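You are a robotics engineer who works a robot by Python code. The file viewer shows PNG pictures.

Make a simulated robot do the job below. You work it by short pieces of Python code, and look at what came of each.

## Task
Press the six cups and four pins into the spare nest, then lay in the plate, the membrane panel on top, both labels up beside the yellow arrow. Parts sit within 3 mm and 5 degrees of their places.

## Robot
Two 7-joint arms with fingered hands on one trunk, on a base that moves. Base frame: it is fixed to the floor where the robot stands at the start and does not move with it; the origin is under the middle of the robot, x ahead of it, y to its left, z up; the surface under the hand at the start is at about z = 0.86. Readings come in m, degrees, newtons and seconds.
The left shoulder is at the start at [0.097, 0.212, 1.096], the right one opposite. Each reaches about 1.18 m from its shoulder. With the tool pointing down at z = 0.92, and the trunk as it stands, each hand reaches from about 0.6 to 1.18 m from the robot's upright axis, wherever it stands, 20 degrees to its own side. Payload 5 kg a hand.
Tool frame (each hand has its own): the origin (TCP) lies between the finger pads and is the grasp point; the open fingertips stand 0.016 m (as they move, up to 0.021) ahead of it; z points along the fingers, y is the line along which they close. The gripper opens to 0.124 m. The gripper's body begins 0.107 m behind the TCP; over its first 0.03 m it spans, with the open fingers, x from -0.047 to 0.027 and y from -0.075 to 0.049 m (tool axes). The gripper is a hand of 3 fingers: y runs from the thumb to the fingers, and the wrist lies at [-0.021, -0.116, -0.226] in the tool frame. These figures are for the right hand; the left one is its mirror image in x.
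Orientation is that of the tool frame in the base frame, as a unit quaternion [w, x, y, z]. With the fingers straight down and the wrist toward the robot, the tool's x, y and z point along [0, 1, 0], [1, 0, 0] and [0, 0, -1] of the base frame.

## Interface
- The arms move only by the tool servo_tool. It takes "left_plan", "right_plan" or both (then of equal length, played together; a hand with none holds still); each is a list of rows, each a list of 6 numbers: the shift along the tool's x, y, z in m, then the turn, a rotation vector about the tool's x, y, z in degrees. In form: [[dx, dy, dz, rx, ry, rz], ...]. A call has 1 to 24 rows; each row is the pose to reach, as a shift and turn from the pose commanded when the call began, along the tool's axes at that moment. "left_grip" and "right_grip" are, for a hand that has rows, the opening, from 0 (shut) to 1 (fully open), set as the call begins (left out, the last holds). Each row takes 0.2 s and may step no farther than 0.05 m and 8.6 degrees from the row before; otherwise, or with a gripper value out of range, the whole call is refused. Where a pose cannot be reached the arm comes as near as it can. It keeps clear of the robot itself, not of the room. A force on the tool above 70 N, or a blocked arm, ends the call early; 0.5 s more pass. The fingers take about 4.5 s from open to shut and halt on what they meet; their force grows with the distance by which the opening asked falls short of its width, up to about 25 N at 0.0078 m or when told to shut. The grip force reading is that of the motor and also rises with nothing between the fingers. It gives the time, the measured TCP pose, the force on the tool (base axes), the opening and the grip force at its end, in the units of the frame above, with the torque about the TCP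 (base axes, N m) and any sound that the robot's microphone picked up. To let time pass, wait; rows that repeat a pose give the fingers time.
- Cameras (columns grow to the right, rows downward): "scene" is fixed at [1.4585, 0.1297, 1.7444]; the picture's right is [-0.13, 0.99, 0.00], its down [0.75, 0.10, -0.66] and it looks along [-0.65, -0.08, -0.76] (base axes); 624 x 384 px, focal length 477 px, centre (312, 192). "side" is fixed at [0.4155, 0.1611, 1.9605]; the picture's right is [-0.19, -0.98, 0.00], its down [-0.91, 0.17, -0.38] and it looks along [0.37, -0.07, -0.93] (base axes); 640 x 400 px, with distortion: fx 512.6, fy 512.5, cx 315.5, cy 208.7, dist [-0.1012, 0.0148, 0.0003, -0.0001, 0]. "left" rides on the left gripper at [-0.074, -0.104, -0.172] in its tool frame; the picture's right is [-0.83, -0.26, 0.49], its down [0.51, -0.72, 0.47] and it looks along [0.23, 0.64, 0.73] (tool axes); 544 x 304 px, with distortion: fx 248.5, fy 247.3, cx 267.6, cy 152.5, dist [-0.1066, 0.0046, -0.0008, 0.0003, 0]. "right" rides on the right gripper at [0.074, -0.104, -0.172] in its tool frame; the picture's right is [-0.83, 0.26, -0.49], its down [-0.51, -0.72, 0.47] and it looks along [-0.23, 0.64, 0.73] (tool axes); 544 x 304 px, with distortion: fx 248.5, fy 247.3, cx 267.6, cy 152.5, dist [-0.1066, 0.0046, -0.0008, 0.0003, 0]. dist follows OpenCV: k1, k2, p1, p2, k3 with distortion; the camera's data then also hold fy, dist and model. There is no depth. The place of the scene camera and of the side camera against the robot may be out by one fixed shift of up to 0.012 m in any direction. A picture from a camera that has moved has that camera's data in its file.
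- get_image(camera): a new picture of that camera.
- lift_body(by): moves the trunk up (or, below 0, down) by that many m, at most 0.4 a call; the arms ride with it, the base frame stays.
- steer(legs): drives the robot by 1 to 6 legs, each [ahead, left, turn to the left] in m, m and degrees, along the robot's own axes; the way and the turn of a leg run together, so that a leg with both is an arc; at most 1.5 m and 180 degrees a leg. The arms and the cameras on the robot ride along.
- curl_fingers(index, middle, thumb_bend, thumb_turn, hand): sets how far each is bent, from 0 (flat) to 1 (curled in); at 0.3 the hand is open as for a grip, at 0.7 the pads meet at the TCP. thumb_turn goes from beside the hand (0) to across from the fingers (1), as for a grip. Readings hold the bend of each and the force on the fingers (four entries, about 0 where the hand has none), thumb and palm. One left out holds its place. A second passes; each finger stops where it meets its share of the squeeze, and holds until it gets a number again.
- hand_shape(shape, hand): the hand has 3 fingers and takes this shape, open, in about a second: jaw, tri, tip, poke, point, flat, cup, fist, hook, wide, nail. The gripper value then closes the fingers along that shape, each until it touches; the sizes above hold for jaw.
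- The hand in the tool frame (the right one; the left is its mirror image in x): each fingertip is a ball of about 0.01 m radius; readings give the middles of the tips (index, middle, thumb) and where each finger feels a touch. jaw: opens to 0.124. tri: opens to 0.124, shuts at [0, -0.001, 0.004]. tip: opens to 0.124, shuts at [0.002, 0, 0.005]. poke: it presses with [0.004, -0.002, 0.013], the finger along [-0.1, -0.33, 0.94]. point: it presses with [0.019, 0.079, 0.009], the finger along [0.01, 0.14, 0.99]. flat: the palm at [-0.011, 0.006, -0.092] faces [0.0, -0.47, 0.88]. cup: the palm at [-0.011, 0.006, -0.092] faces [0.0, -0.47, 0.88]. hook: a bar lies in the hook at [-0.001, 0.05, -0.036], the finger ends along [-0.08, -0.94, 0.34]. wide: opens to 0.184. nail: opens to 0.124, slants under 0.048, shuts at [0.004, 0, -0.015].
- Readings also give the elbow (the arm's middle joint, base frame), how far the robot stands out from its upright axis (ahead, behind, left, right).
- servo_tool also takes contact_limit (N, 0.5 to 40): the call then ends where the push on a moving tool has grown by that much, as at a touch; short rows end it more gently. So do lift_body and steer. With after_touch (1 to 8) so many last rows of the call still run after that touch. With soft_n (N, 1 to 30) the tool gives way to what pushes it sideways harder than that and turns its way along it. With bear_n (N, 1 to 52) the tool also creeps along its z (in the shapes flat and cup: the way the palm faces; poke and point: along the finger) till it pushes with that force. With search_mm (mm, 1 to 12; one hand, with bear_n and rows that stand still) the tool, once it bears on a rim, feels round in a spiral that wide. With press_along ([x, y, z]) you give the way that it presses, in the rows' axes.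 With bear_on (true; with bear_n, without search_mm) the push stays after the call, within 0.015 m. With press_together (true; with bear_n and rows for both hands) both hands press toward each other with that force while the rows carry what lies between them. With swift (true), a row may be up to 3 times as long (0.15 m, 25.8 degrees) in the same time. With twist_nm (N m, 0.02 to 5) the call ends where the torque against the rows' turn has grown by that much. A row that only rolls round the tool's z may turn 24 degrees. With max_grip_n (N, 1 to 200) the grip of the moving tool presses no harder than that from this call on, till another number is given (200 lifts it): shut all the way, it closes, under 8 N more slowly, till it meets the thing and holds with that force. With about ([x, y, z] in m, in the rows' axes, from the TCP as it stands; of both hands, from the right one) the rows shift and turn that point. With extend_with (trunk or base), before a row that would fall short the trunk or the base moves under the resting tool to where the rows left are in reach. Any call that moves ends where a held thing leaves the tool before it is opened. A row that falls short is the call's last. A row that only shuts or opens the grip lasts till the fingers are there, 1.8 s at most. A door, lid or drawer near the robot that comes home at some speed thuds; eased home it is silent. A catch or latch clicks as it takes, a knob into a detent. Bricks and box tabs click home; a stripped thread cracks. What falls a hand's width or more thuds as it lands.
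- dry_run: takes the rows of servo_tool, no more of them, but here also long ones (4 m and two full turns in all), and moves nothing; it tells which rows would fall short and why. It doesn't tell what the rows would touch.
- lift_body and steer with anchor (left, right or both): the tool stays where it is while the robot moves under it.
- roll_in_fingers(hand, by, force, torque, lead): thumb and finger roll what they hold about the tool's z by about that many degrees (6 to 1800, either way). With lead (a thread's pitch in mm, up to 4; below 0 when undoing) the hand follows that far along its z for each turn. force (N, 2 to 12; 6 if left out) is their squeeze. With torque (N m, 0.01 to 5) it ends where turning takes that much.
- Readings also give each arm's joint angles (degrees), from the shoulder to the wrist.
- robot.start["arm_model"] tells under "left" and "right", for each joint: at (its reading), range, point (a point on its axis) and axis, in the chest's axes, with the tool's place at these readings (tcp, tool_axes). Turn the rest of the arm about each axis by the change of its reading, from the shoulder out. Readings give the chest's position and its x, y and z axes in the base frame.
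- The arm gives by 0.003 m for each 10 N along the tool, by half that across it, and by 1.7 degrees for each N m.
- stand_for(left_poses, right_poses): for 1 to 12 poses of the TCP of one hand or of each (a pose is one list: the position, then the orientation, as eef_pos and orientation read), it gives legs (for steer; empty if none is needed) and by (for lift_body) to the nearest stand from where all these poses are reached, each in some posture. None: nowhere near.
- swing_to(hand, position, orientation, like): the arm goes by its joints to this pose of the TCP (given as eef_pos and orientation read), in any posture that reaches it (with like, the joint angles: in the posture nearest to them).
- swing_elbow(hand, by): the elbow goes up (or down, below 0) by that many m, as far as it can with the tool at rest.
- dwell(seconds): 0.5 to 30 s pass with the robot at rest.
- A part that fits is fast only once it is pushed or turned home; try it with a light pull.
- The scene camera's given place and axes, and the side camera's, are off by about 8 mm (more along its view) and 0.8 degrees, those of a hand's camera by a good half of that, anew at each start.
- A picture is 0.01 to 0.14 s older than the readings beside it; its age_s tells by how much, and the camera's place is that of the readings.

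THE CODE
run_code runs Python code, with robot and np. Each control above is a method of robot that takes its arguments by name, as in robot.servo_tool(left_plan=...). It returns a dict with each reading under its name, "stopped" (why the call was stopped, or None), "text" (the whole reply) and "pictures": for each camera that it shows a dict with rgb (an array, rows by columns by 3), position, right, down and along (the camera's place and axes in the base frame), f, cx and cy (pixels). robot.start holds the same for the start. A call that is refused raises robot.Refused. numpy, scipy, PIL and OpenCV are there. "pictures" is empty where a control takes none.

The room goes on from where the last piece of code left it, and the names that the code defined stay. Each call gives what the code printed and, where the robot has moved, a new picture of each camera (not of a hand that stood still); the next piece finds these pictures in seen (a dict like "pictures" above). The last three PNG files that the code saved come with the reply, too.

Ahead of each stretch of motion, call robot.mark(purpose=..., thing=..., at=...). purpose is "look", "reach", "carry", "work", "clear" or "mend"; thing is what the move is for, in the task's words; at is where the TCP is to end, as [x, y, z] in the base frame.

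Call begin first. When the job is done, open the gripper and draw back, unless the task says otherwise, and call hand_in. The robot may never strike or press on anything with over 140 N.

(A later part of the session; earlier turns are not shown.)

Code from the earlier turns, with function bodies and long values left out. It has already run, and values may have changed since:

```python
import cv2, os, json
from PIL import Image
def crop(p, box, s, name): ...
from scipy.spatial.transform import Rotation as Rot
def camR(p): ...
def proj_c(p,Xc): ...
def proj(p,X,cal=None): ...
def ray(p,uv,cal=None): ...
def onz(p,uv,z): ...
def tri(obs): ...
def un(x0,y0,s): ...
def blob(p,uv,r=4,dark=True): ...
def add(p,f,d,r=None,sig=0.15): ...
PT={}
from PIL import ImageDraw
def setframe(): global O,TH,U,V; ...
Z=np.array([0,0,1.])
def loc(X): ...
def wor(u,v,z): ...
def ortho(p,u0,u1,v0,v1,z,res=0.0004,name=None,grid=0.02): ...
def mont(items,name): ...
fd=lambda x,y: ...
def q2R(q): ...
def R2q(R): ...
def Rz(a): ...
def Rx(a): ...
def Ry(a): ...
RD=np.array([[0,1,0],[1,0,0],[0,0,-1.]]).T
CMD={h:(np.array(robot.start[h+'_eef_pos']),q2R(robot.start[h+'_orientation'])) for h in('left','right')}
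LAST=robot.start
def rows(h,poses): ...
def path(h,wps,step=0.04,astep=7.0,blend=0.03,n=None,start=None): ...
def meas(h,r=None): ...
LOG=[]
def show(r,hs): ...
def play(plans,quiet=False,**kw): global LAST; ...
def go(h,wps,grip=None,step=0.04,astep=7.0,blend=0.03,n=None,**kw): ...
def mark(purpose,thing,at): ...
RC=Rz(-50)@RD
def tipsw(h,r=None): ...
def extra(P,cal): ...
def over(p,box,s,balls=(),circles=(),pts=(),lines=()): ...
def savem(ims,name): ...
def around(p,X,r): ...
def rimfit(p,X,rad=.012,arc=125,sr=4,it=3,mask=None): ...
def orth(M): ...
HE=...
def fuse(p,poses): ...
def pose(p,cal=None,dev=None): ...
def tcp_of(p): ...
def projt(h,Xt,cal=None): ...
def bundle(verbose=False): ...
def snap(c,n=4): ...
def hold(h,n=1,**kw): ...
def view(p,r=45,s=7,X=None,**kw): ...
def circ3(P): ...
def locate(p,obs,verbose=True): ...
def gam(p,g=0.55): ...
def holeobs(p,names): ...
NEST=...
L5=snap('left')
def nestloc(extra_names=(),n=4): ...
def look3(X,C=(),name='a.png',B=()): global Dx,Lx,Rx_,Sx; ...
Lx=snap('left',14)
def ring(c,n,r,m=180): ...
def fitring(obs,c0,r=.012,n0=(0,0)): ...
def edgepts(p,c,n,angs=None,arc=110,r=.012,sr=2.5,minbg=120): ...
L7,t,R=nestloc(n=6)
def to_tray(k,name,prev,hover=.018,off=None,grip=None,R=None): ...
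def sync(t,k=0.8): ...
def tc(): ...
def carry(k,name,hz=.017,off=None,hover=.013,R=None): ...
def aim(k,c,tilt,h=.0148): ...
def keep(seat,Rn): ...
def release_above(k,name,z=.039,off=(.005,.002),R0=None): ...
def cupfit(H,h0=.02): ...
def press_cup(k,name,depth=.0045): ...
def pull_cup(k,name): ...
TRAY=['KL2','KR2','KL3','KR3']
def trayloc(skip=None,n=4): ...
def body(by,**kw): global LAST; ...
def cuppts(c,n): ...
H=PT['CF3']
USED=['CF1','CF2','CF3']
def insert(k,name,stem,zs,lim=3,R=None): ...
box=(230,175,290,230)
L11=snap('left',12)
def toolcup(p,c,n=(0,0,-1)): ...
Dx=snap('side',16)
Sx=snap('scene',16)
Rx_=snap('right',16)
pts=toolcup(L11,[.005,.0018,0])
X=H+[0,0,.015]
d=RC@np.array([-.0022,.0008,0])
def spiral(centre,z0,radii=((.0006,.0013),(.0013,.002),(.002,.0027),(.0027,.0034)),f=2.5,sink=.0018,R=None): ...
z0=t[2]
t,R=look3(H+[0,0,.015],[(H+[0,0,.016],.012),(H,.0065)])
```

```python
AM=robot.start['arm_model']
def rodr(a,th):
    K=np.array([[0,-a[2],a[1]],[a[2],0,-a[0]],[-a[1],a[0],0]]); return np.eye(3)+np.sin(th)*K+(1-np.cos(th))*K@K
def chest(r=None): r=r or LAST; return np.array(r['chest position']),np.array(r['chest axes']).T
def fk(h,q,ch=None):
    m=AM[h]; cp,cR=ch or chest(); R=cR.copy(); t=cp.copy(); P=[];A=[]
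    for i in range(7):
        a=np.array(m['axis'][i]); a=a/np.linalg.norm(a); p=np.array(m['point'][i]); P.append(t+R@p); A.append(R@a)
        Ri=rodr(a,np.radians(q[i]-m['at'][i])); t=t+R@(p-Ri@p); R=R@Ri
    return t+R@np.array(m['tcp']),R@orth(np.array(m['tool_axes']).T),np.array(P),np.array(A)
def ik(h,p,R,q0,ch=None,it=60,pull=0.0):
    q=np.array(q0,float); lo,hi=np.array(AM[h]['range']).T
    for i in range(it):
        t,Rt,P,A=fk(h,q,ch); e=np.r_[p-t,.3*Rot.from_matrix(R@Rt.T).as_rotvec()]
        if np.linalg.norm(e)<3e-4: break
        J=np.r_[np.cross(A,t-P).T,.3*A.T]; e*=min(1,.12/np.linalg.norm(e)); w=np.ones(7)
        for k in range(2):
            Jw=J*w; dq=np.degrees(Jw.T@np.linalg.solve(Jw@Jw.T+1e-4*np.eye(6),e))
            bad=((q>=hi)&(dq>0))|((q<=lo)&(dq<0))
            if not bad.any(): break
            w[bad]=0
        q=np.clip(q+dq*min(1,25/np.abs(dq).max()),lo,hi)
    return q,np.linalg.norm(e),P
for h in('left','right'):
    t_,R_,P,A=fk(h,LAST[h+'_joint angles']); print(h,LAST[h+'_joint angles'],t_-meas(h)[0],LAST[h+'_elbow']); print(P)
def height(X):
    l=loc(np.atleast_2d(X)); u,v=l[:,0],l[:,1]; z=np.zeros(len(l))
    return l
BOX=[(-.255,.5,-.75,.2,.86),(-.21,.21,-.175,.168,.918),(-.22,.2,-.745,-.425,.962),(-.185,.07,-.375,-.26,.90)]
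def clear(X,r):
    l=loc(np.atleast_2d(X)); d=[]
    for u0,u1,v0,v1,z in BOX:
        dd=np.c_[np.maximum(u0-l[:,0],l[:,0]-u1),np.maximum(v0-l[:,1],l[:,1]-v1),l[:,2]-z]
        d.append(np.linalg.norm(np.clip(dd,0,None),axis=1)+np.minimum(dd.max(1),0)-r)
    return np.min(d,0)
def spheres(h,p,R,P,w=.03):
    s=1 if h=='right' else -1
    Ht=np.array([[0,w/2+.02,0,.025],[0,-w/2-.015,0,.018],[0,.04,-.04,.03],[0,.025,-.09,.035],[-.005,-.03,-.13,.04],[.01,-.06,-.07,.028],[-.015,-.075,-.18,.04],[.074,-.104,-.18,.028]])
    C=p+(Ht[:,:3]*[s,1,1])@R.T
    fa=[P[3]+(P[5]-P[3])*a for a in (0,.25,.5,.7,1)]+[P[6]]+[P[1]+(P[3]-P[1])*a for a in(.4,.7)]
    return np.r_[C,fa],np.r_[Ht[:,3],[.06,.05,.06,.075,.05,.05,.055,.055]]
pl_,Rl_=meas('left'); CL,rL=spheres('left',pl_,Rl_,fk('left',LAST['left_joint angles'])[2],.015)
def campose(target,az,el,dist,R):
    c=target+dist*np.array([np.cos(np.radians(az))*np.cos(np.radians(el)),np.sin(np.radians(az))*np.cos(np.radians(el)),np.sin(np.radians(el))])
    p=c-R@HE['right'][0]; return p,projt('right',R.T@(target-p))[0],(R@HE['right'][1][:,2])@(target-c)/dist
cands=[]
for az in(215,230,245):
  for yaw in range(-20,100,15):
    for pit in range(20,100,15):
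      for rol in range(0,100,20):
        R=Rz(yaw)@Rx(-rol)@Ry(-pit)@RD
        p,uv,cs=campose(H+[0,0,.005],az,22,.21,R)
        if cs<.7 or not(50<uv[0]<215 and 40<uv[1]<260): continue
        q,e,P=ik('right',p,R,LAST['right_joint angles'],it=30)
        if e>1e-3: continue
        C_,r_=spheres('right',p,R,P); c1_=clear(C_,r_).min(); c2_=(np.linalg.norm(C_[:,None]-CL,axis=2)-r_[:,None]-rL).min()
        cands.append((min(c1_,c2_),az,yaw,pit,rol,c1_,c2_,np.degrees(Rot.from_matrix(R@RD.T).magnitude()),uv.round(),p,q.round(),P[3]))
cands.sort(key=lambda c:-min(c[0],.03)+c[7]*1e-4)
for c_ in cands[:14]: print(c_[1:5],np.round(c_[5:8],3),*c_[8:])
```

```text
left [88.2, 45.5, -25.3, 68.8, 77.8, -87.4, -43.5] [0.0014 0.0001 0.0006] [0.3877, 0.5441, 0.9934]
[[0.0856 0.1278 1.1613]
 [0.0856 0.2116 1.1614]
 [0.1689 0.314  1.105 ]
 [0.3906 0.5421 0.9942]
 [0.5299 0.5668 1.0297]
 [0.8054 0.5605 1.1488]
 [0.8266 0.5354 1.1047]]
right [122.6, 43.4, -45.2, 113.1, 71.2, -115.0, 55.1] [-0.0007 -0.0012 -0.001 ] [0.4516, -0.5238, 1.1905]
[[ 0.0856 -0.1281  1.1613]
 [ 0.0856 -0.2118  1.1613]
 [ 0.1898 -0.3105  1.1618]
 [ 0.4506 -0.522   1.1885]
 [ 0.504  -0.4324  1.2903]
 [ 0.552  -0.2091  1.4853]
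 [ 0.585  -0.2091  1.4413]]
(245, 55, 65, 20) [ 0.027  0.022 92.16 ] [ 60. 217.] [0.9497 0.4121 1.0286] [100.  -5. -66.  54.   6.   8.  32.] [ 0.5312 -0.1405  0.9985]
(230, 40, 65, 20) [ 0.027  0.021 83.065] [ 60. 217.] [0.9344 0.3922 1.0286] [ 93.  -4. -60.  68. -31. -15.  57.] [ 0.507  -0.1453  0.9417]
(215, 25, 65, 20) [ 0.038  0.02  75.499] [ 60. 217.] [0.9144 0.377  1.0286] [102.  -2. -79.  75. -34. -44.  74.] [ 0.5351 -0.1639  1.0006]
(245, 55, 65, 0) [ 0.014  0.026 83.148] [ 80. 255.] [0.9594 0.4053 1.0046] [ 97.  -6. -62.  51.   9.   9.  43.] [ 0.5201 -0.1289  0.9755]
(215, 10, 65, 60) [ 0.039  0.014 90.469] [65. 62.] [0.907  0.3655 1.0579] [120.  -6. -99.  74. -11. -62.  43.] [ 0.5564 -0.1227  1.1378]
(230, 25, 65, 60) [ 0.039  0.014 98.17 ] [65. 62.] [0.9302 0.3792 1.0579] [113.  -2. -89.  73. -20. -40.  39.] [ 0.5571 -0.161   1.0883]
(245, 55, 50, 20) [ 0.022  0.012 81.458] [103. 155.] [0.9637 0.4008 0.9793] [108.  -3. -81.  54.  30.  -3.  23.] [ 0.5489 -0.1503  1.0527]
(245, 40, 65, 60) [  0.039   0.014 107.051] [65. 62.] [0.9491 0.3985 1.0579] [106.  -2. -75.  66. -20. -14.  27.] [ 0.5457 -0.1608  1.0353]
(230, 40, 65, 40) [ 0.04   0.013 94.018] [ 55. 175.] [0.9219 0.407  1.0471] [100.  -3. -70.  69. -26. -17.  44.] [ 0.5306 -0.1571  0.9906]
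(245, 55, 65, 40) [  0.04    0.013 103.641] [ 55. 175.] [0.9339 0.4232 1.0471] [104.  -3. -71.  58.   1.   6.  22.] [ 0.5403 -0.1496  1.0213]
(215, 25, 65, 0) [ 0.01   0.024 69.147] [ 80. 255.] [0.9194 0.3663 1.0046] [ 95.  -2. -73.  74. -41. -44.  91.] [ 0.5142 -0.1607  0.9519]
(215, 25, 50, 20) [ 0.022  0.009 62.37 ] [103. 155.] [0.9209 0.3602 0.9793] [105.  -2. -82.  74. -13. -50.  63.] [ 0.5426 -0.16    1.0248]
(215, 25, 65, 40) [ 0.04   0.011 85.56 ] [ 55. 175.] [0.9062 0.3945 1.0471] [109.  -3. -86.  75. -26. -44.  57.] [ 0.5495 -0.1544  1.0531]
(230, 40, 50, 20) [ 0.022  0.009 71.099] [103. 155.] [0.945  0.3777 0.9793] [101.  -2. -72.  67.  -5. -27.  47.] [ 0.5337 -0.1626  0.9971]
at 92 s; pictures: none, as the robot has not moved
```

```python
ST=np.array([.80,.07,1.05])
Ls=[]
for k in ['KL2','KR3','QR1','QR2']:
    for z in (.895,.97,1.05):
        p=np.r_[PT[k][:2],z] if z<1 else ST
        q,e,P=ik('left',p,RC,LOG[0]['left_joint angles']); Ls.append(spheres('left',p,RC,P,.027))
CL=np.concatenate([a for a,b in Ls]); rL=np.concatenate([b for a,b in Ls])
cands=[]
for az in(215,222,230):
 for dist in (.19,.22):
  for yaw in range(-30,50,10):
    for pit in range(20,90,10):
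      for rol in range(-40,60,20):
        R=Rz(yaw)@Rx(-rol)@Ry(-pit)@RD
        p,uv,cs=campose(ST-[0,0,.015],az,5,dist,R)
        if cs<.7 or not(60<uv[0]<230 and 45<uv[1]<250): continue
        q,e,P=ik('right',p,R,LAST['right_joint angles'],it=30)
        if e>1e-3: continue
        C_,r_=spheres('right',p,R,P,.05); c1_=clear(C_,r_).min(); c2_=(np.linalg.norm(C_[:,None]-CL,axis=2)-r_[:,None]-rL).min()
        cands.append((min(c1_,c2_),(az,dist),yaw,pit,rol,c1_,c2_,np.degrees(Rot.from_matrix(R@RD.T).magnitude()),uv.round(),p,q.round(),P[3]))
cands.sort(key=lambda c:-min(c[0],.03)+c[7]*1e-4)
for c_ in cands[:14]: print(c_[1:5],np.round(c_[5:8],3),*c_[8:])
```

```text
((215, 0.22), 10, 50, 20) [ 0.042  0.038 56.049] [116.  46.] [ 0.83   -0.1001  1.0505] [ 93.  46. -63. 122.  -3. -63.  51.] [ 0.4048 -0.5337  1.0042]
((215, 0.22), 10, 60, 0) [ 0.044  0.031 60.751] [ 69. 122.] [ 0.8312 -0.0937  1.0582] [ 82.  44. -53. 122. -17. -54.  72.] [ 0.3743 -0.5265  0.9427]
((222, 0.22), 20, 60, 0) [ 0.044  0.034 62.95 ] [ 84. 130.] [ 0.8513 -0.0775  1.0582] [ 78.  42. -46. 117.  -8. -39.  64.] [ 0.3682 -0.5158  0.9207]
((215, 0.22), 10, 60, 20) [ 0.071  0.033 65.284] [92. 85.] [ 0.8302 -0.0879  1.0833] [ 91.  46. -60. 123. -13. -56.  55.] [ 0.3975 -0.5333  0.9893]
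((222, 0.22), 10, 60, 20) [ 0.071  0.057 65.284] [67. 55.] [ 0.8469 -0.1089  1.0833] [ 89.  47. -58. 120. -12. -52.  54.] [ 0.3888 -0.5403  0.9871]
((222, 0.22), 20, 60, 20) [ 0.071  0.038 68.857] [103.  97.] [ 0.8493 -0.072   1.0833] [ 86.  45. -53. 118.  -5. -40.  48.] [ 0.389  -0.5283  0.9665]
((230, 0.22), 20, 60, 20) [ 0.069  0.058 68.857] [74. 64.] [ 0.8713 -0.0932  1.0833] [ 86.  45. -51. 115.  -3. -37.  46.] [ 0.3853 -0.5314  0.9657]
((230, 0.22), 30, 60, 0) [ 0.044  0.029 66.452] [ 93. 135.] [ 0.8702 -0.0615  1.0582] [ 78.  41. -43. 111.   8. -25.  50.] [ 0.3742 -0.5062  0.9159]
((230, 0.22), 30, 60, 20) [ 0.069  0.034 73.484] [110. 105.] [ 0.8672 -0.0564  1.0833] [ 85.  43. -49. 112.   8. -26.  35.] [ 0.3909 -0.5212  0.9582]
((230, 0.22), 30, 70, 0) [ 0.053  0.037 75.397] [ 65. 175.] [ 0.8669 -0.0634  1.0931] [ 73.  37. -37. 111.  -5. -19.  56.] [ 0.3641 -0.484   0.8811]
((222, 0.22), 20, 70, 20) [ 0.073  0.034 77.998] [ 77. 136.] [ 0.8417 -0.062   1.116 ] [ 81.  43. -48. 118. -16. -33.  53.] [ 0.3797 -0.5182  0.9381]
((215, 0.22), 0, 70, 40) [ 0.082  0.041 79.337] [86. 48.] [ 0.8177 -0.0874  1.1315] [101.  46. -71. 125. -19. -62.  43.] [ 0.42   -0.5353  1.0443]
((222, 0.22), 20, 50, 20) [ 0.042  0.028 59.952] [127.  59.] [ 0.8512 -0.084   1.0505] [ 90.  46. -57. 118.   5. -48.  43.] [ 0.397  -0.5324  0.9869]
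((215, 0.22), 10, 70, 20) [ 0.082  0.029 74.698] [ 66. 123.] [ 0.8244 -0.0768  1.116 ] [ 87.  45. -57. 123. -24. -49.  59.] [ 0.3893 -0.5303  0.9703]
at 92 s; pictures: none, as the robot has not moved
```

```python
RP=Rz(20)@Rx(-10)@Ry(-60)@RD; PP,uv,_=campose(ST-[0,0,.015],222,5,.22,RP); print(PP,uv)
p0=CMD['left'][0].copy()
pl=path('left',[(p0+[0,0,.05],RC),(ST+[.01,.08,-.01],RC),(ST,RC)],n=17,blend=.04)
pr=path('right',[(PP,RP)],n=17)
dr=robot.dry_run(left_plan=rows('left',pl),right_plan=rows('right',pr)); print(dr['text'])
if dr['text'].startswith('every'):
    mark('mend','third cup',ST)
    r=play({'left':pl,'right':pr},right_grip=0.04/0.124); tc(); print(r['left_elbow'],r['right_elbow'],r['right_joint angles'])
    RS=snap('right',10); LS=snap('left',6)
    savem([view(RS,40,12,X=ST-[0,0,.01]),over(gam(LS,.45),box,8)],'a.png')
```

```text
[ 0.8507 -0.0757  1.071 ] [ 91.7899 112.5686]
every row is in reach
left fingertips at the last pose, as now bent (base frame): [[0.803, 0.057, 1.046], [0.825, 0.068, 1.046], [0.792, 0.082, 1.048]]
right fingertips at the last pose, as now bent (base frame): [[0.881, -0.044, 1.129], [0.89, -0.067, 1.134], [0.822, -0.098, 1.01]]
t=95.8 left pos[0.8017 0.0693 1.0499] err[ 1.7 -0.7 -0.1] rot[-0.04  0.11  0.24] F[-0.2, 0.7, 0.6] T[-0.01, 0.0, -0.01] w=0.0148 gf=9.8 ff=[5.4, 7.8, 0.1, 0.0, 7.4, 0.0] stop=None
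t=95.8 right pos[ 0.8511 -0.076   1.0721] err[ 0.449  -0.2653  1.0709] rot[ 0.08 -0.06  0.18] F[-0.4, -0.3, -0.3] T[0.0, 0.01, 0.04] w=0.041 gf=0.0 ff=[0.0, 0.1, 0.0, 0.0, 0.0, 0.0] stop=None
    {'left_touch': [[-0.0031, 0.0087, 0.0012], [0.0117, 0.0111, 0.0028], [0.0026, -0.0075, 0.0008]], "left joints allow a turn about the tool's z of": [160.0, -190.0], "right joints allow a turn about the tool's z of": [150.0, -120.0]}
   touch circle [5.5157 2.6117 1.6872] 10.6 tilt [5.6 3.4] tips [[-0.0082, 0.0118, 0.0044], [0.0164, 0.0175, 0.0042], [0.0005, -0.015, 0.0012]]
[0.4894, 0.4103, 1.0015] [0.3834, -0.5368, 0.9721] [86.4, 46.3, -55.4, 117.4, -9.7, -39.8, 62.5]
at 96 s; pictures: scene, right, left, side, a.png
```

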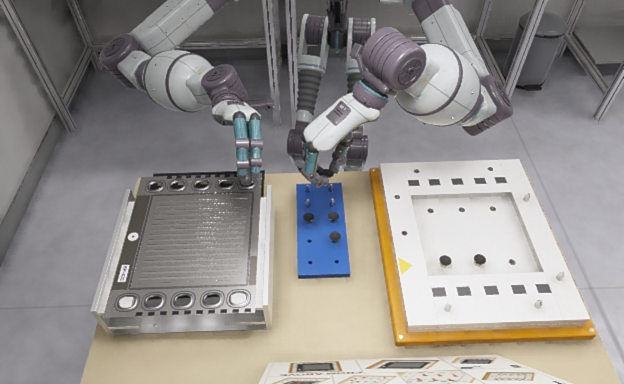

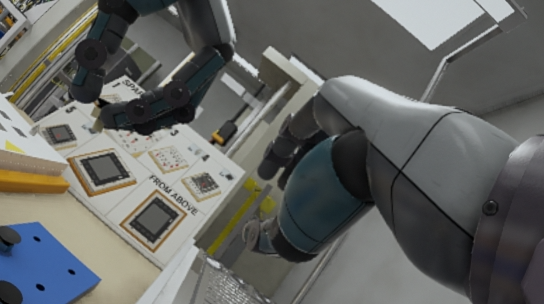

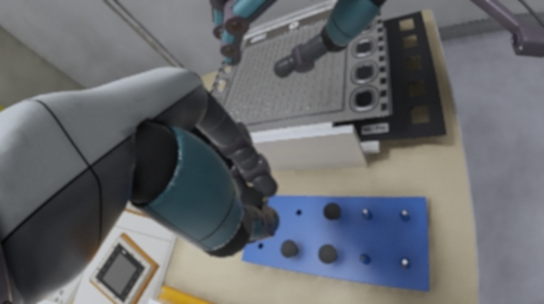

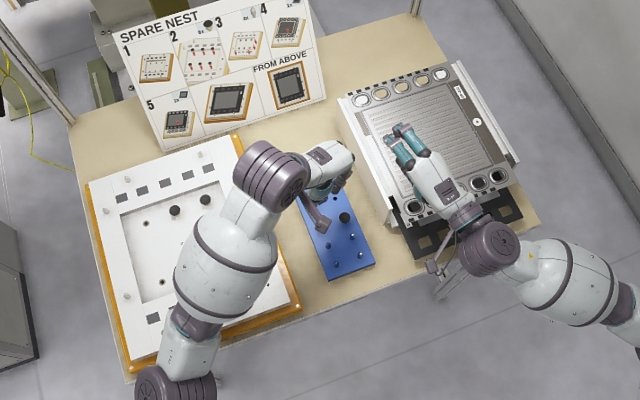

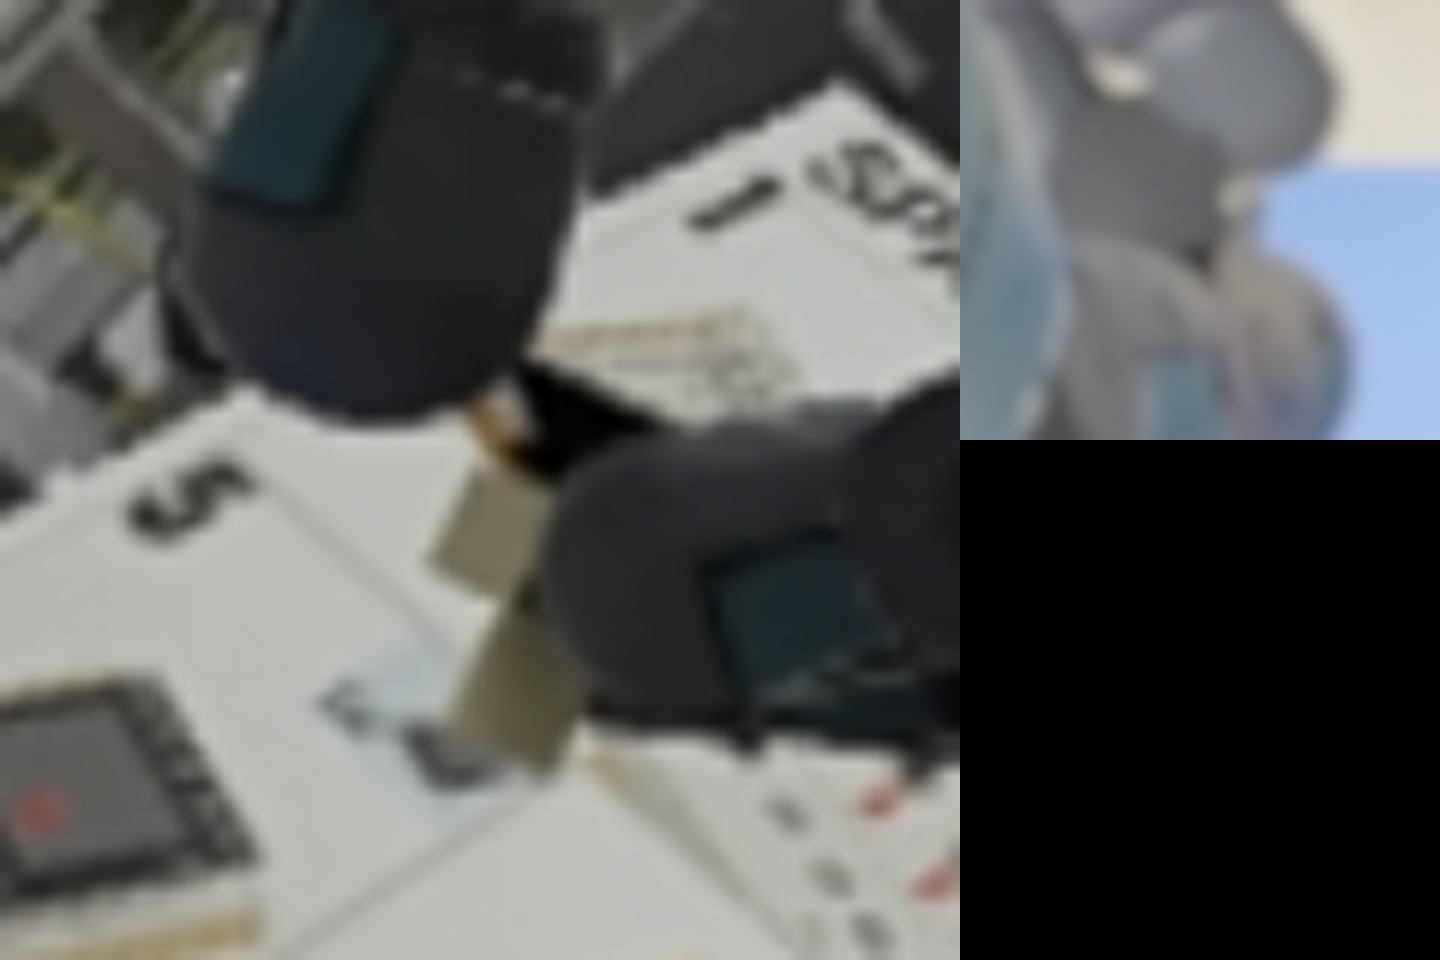

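```python
ZT=PT['Tfl'][2]
def thole(k): return np.r_[PT[k][:2],ZT]
def bblob(p,X,rad3=.004):
    c=proj(p,X)[0]; rad=np.linalg.norm(proj(p,ring(X,Z,rad3,12))-c,axis=1).max()+2.5
    q=dict(f32=np.repeat(p['f32'][...,2:],3,2)); return blob(q,c,rad)
EMPTY=['KL1','KR1','KR2']
def stloc(LS):
    ob=[(PT[k],rimfit(LS,PT[k])[0]) for k in TRAY]+[(thole(k),bblob(LS,thole(k))) for k in EMPTY if k not in('KL1','KR1')]
    return locate(LS,ob)
tl,Rl=stloc(LS)
obr=[(thole(k),bblob(RS,thole(k))) for k in ('KL1','KR1')]+[(PT['Tfl'],np.array([38.,222.5])),(PT['Tfr'],np.array([101.,278.5]))]
print([o[1]-proj(RS,o[0])[0] for o in obr])
locate(RS,obr[:2])
def toolview(p,t,R,x=.0055,y0=-.03,y1=.035,z0=-.012,z1=.032,res=.00006):
    ys=np.arange(y0,y1,res); zs=np.arange(z0,z1,res); zz,yy=np.meshgrid(zs,ys,indexing='ij')
    X=t+np.c_[np.full(zz.size,x),yy.ravel(),zz.ravel()]@R.T
    q=proj(p,X).reshape(len(zs),len(ys),2).astype(np.float32)
    I=Image.fromarray(cv2.remap(p['rgb'],q[...,0],q[...,1],cv2.INTER_CUBIC)); d=ImageDraw.Draw(I)
    for z in np.arange(-.01,z1,.005):
        d.text((0,(z-z0)/res-5),'%d'%round(z*1000),fill=(255,0,0))
        for y in np.arange(y0,y1,.005):
            a,b=(y-y0)/res,(z-z0)/res; d.line([a-2,b,a+2,b],fill=(255,0,0)); d.line([a,b-2,a,b+2],fill=(255,0,0))
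    for y in np.arange(y0,y1,.005): d.text(((y-y0)/res-5,0),'%d'%round(y*1000),fill=(255,0,0))
    return np.array(I)
print('camera in left tool',Rl.T@(pose(RS)[0]-tl))
savem([toolview(gam(RS,.6),tl,Rl)],'a.png')
savem([over(gam(RS),(55,55,175,150),9,balls=[(tl+Rl@x,.0085) for x in LS['tips']])],'b.png')
savem([over(RS,(0,130,140,304),6,circles=[(thole(k),.004) for k in EMPTY]+[(PT['KL2'],.012)],lines=[(PT['Tfl'],PT['Tfr']),(PT['Tfl'],PT['Tfl']-.08*U),(PT['Tfr'],PT['Tfr']-.05*U),(PT['Nfr'],PT['Nfr']-.15*U)])],'c.png')
```

```text
located [0.8021 0.0694 1.0494] minus cmd [ 2.1309 -0.627  -0.5627] minus read [ 0.4309  0.073  -0.4627] res px [0.19 0.17 0.27 0.62]
[array([ 0.0904, -0.0966]), array([0.0763, 0.1251]), array([-0.0984,  1.0767]), array([-0.432 , -0.4534])]
located [ 0.8509 -0.0757  1.0715] minus cmd [ 0.2626 -0.015   0.4697] minus read [-0.1865  0.2503 -0.6012] res px [0.1 0.1]
camera in left tool [-0.2279  0.0061 -0.0051]
at 96 s; pictures: a.png, b.png, c.png
```

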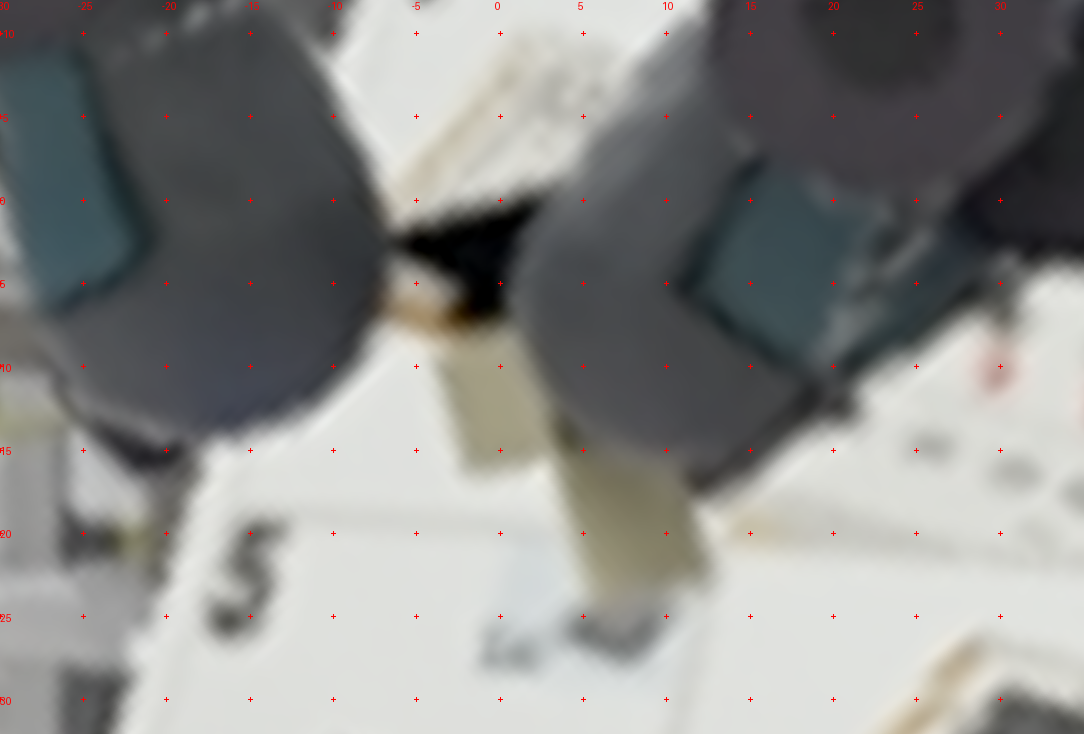

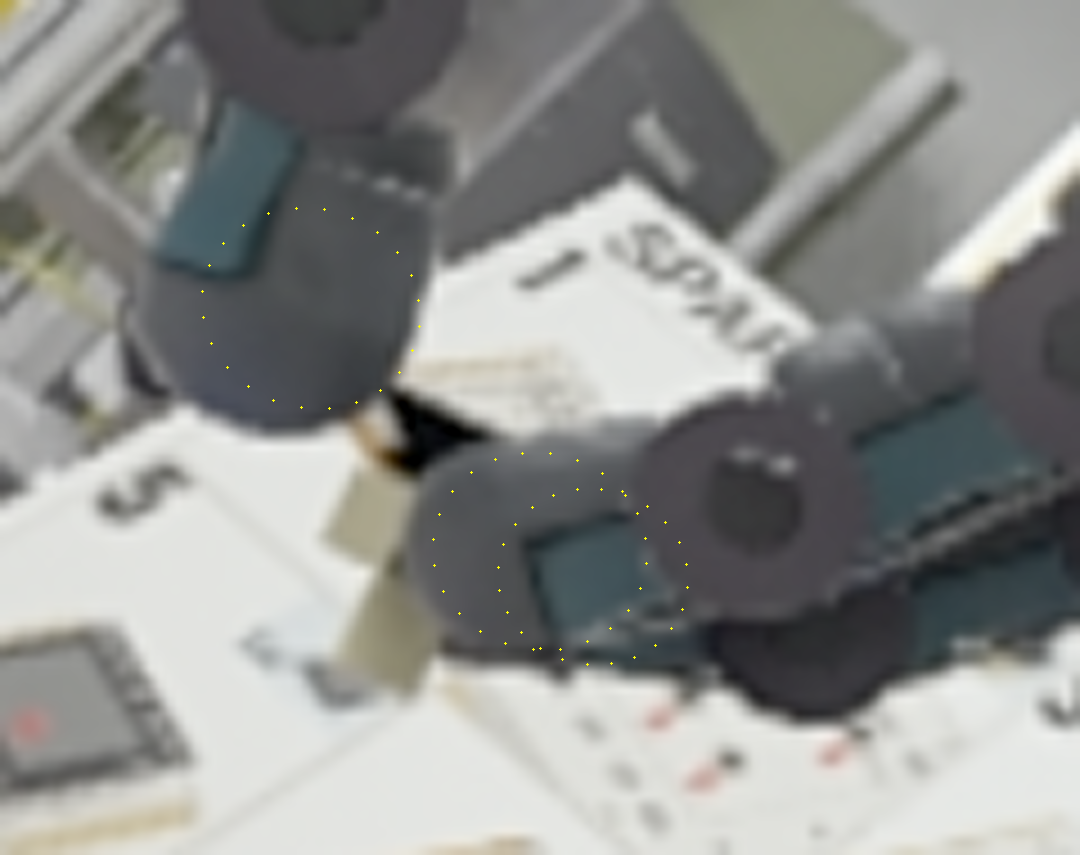

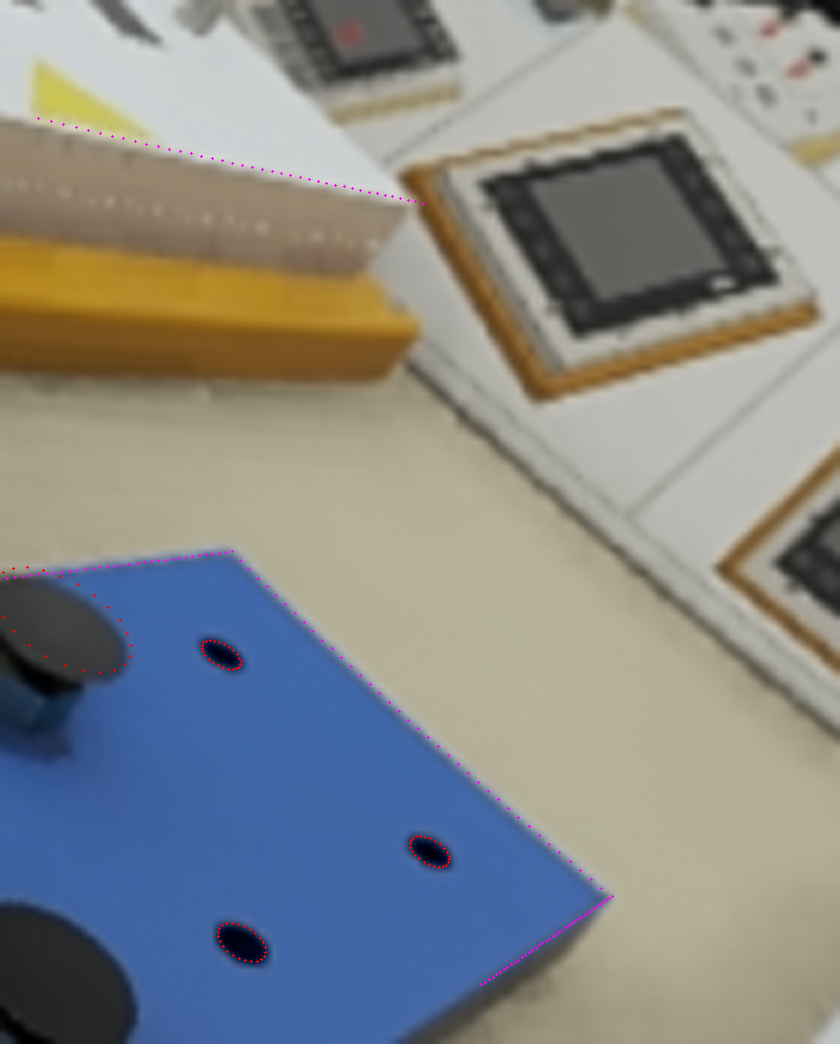

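```python
def cupmodel(p,top,tip,tR=None):
    t,R=tR or tcp_of(p); a=t+R@(np.array(top)/1000); b=t+R@(np.array(tip)/1000); n=(a-b)/np.linalg.norm(a-b)
    return [ring(a,n,.012,40),ring(a-.007*n,n,.007,16),ring(a-.0155*n,n,.0086,30),ring(b,n,.00375,14)]
top,tip=[5.8,2.2,-2.0],[5.8,9.15,22.2]
tR=tcp_of(Lx); X=H+[0,0,.015]
savem([over(gam(Lx,.45),box,12,pts=cupmodel(Lx,top,tip)),over(gam(LS,.45),box,12,pts=cupmodel(LS,top,tip))],'a.png')
savem([view(gam(Dx),11,22,X=X,pts=cupmodel(Dx,top,tip,tR)),view(gam(Sx),11,22,X=X,pts=cupmodel(Sx,top,tip,tR)),over(gam(L7,.45),box,8,pts=cupmodel(L7,[3,1.1,3.1],[3,1.1,28.1]))],'b.png')
SS=snap('scene',16); DS=snap('side',16); X=tl-[0,0,.012]
savem([view(gam(DS),12,20,X=X,pts=cupmodel(DS,top,tip,(tl,Rl))),view(gam(SS),12,20,X=X,pts=cupmodel(SS,top,tip,(tl,Rl))),view(gam(RS),24,10,X=X,pts=cupmodel(RS,top,tip,(tl,Rl)))],'c.png')
```

```text
at 96 s; pictures: a.png, b.png, c.png
```

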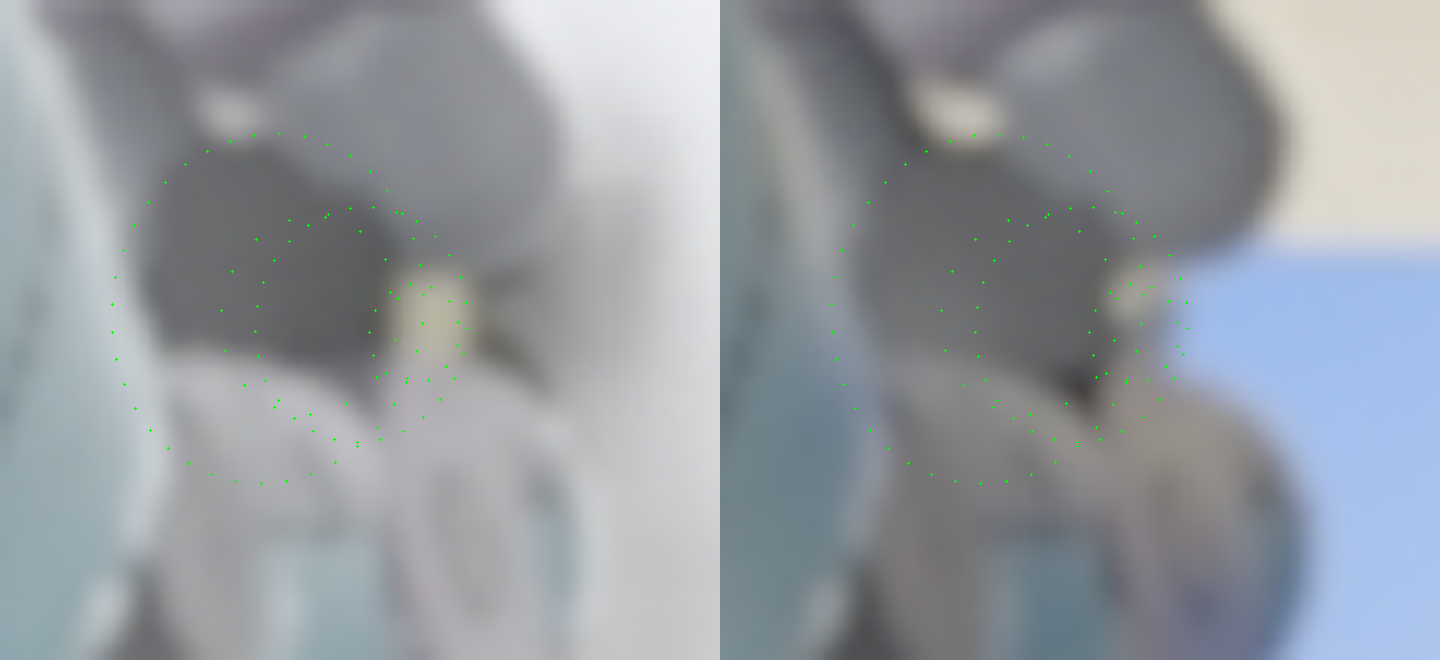

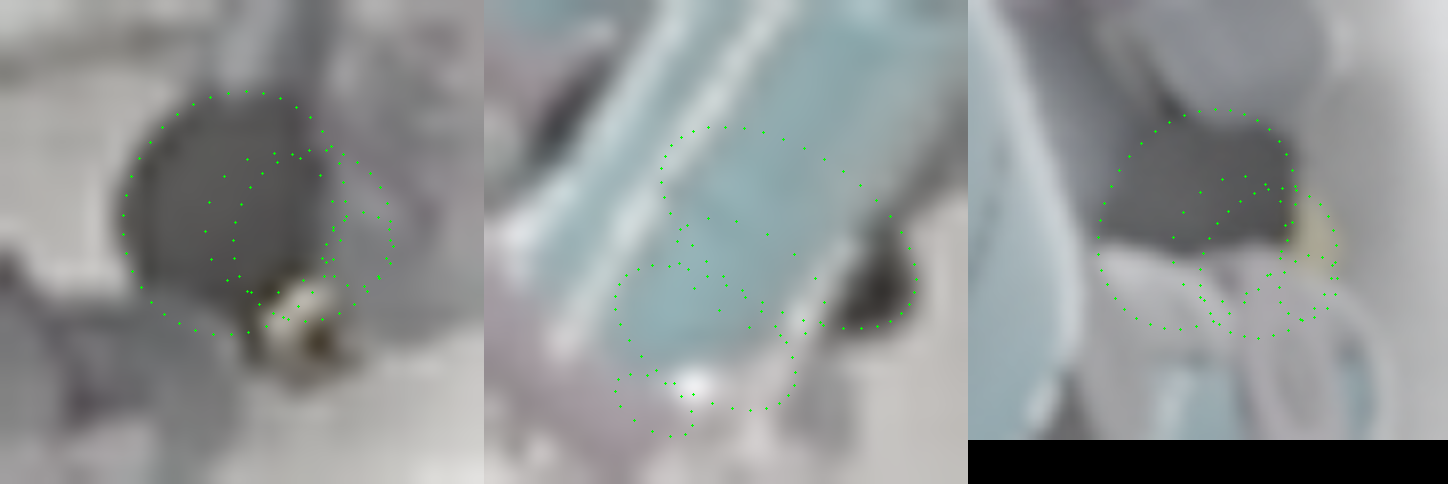

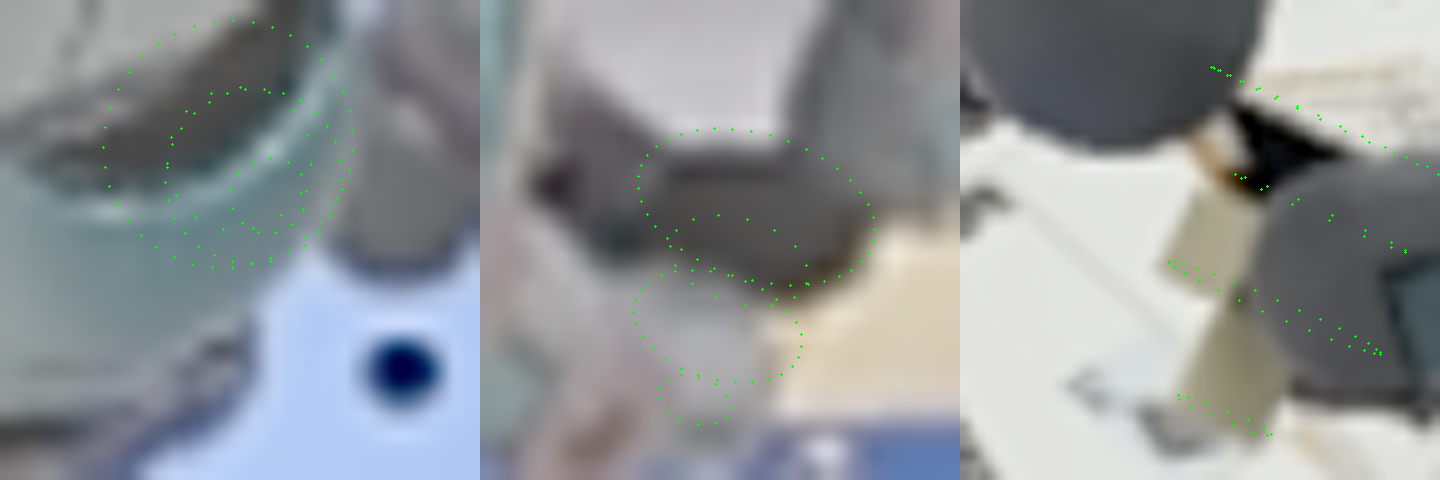

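```python
def plumb(top,tip,R0=None):
    R0=RC if R0 is None else R0
    a=np.array(tip,float)-top; a/=np.linalg.norm(a); return Rot.align_vectors([-Z],[R0@a])[0].as_matrix()@R0
def to_hole(k,name,top,tip,hover=.005,purpose='carry',R0=None):
    Rn=plumb(top,tip,R0); b=PT[k]-Rn@(np.array(tip)/1000); p0=CMD['left'][0]
    pl=path('left',[(b+.08*(p0-b)*[1,1,0]+[0,0,.062],Rn),(b+[0,0,hover],Rn)],step=.033,blend=.04)
    dr=robot.dry_run(left_plan=rows('left',pl))
    if not dr['text'].startswith('every'): print(dr['text']); return None
    mark(purpose,name,b); r=play({'left':pl}); print(r['left_elbow']); return b,Rn
top,tip=[6.6,2.2,-1.5],[6.2,9.1,22.6]
b,Rn=to_hole('CF3','third cup',top,tip,purpose='mend')
t,R=look3(H+[0,0,.015],[(H,.0065)]); print('stem off hole',(t+R@(np.array(tip)/1000)-H)*1000)
X=H+[0,0,.015]
savem([over(gam(Lx,.45),box,10,pts=cupmodel(Lx,top,tip),circles=[(H,.004)]),view(gam(Dx),11,18,X=X,pts=cupmodel(Dx,top,tip,(t,R))),view(gam(Sx),11,18,X=X,pts=cupmodel(Sx,top,tip,(t,R)))],'b.png')
```

```text
t=99.5 left pos[0.8601 0.4591 0.9272] err[ 0.2832  0.8253 -1.3003] rot[-0.04  0.05  0.43] F[-0.5, -0.1, 0.2] T[0.0, 0.01, 0.04] w=0.0136 gf=9.7 ff=[5.4, 8.6, 0.1, 0.0, 7.1, 0.1] stop=None
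    {'left_touch': [[-0.0023, 0.0089, 0.0016], [0.0115, 0.0107, 0.0043], [0.0034, -0.0084, 0.0017]], "left joints allow a turn about the tool's z of": [50.0, -110.0]}
[0.4214, 0.5255, 1.0307]
located [0.8594 0.4584 0.9273] minus cmd [-0.4039  0.1329 -1.2014] minus read [-0.6871 -0.6925  0.0989] res px [0.12 0.29 0.25 0.1 ]
  features ['CN1', 'CN2', 'CN3', 'SF1']
stem off hole [-0.4359  0.1473  3.7912]
at 99 s; pictures: scene, left, side, a.png, b.png
```

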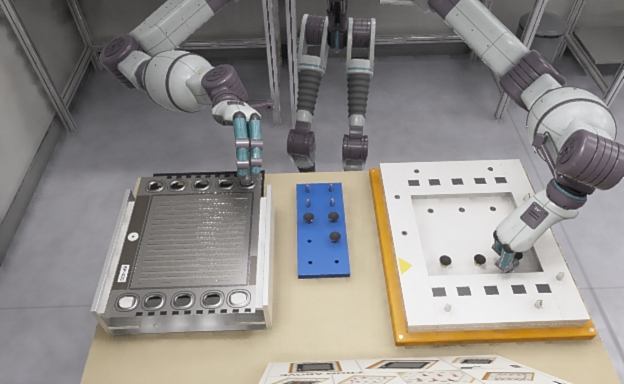

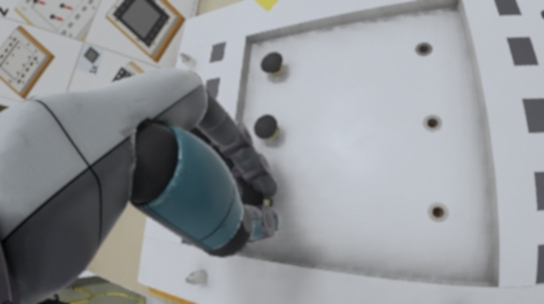

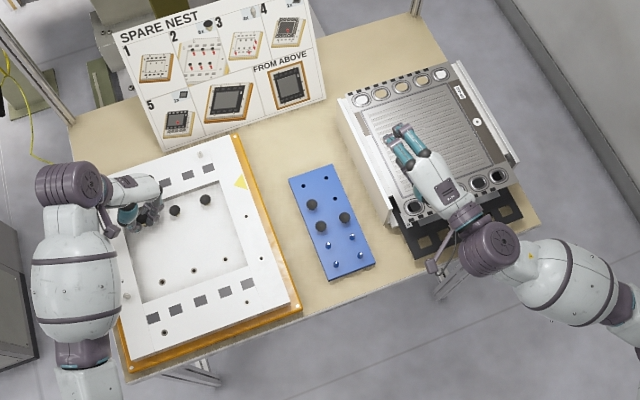

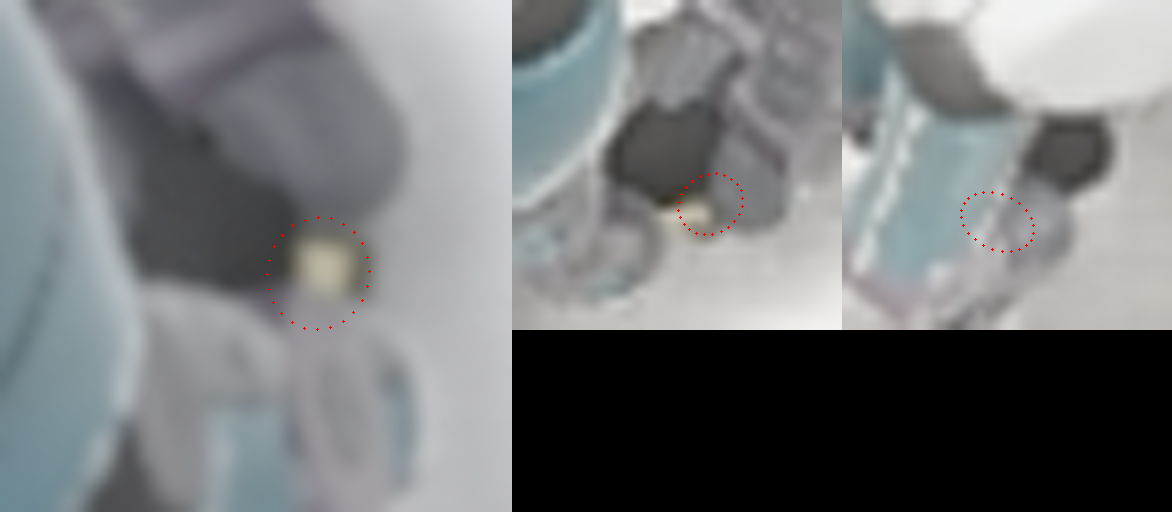

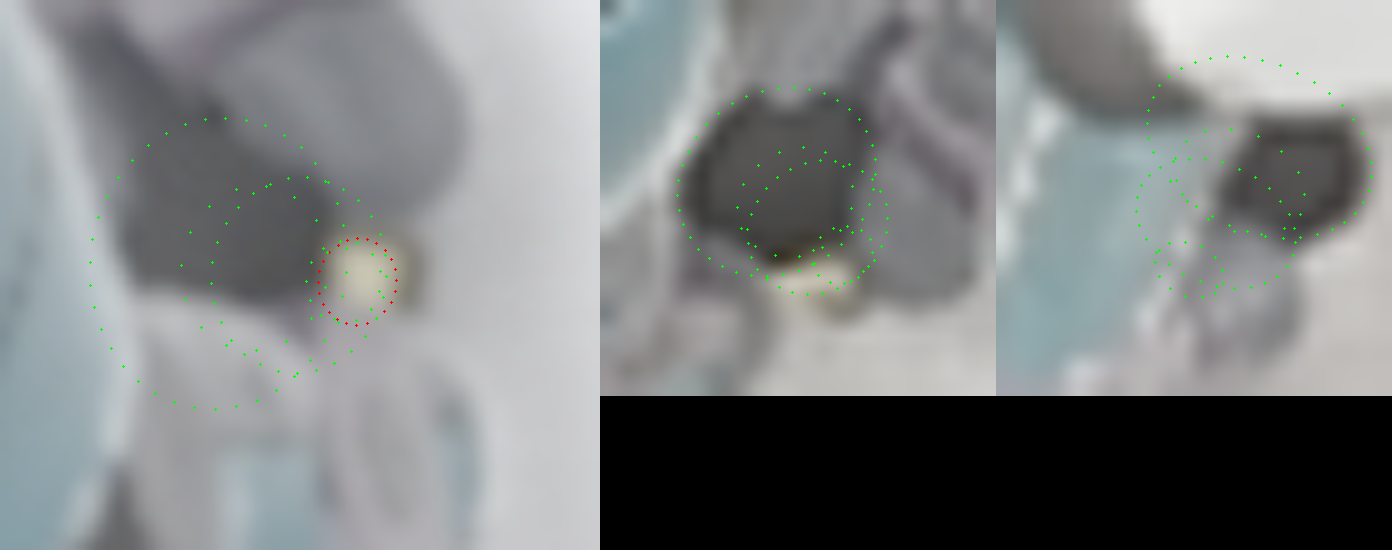

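```python
def lower(k,name,tip,Rn,depth=.004,lim=2.5):
    H=PT[k]; b=H-Rn@(np.array(tip)/1000); mark('work',name,b-[0,0,depth])
    zs=[z for z in np.arange(.003,-depth-1e-4,-.001)]
    r=play({'left':[(b+[0,0,z],Rn) for z in zs]},contact_limit=lim)
    p,t,R=nestloc(n=3)
    if r['stopped']: CMD['left']=(np.r_[b[:2],t[2]],Rn)
    e=(t+R@(np.array(tip)/1000)-H); print('stem off hole',e*1000); return r,t,e,b
sync(t,1); tip=[5.8,9.1,22.6]
r,t,e,b=lower('CF3','third cup',tip,Rn)
```

```text
t=101.6 left pos[0.8605 0.4578 0.9228] err[ 0.3762 -0.7311  3.2933] rot[ 0.   -0.05  0.42] F[0.6, -0.3, 1.0] T[-0.02, -0.04, -0.01] w=0.0135 gf=10.2 ff=[5.3, 9.7, 0.1, 0.0, 7.5, 0.0] stop=stopped in row 8 (left hand): the force on the tool changed by as much as was asked; the commanded pose now lies on the row's line, as far along as the tool got
    {'left_touch': [[-0.0021, 0.009, 0.0022], [0.0118, 0.0105, 0.0045], [0.0029, -0.0075, 0.002]], "left joints allow a turn about the tool's z of": [50.0, -110.0], 'stopped in row 8 (left hand)': "the force on the tool changed by as much as was asked; the commanded pose now lies on the row's line, as far along as the tool got"}
located [0.8604 0.4581 0.9227] minus cmd [-0.0791  0.2877 -0.0818] minus read [-0.0791  0.2877 -0.0818] res px [0.24 0.37 0.21 0.1 ]
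  features ['CN1', 'CN2', 'CN3', 'SF1']
stem off hole [ 0.3038 -0.3974 -0.7828]
at 102 s; pictures: scene, left, side
```

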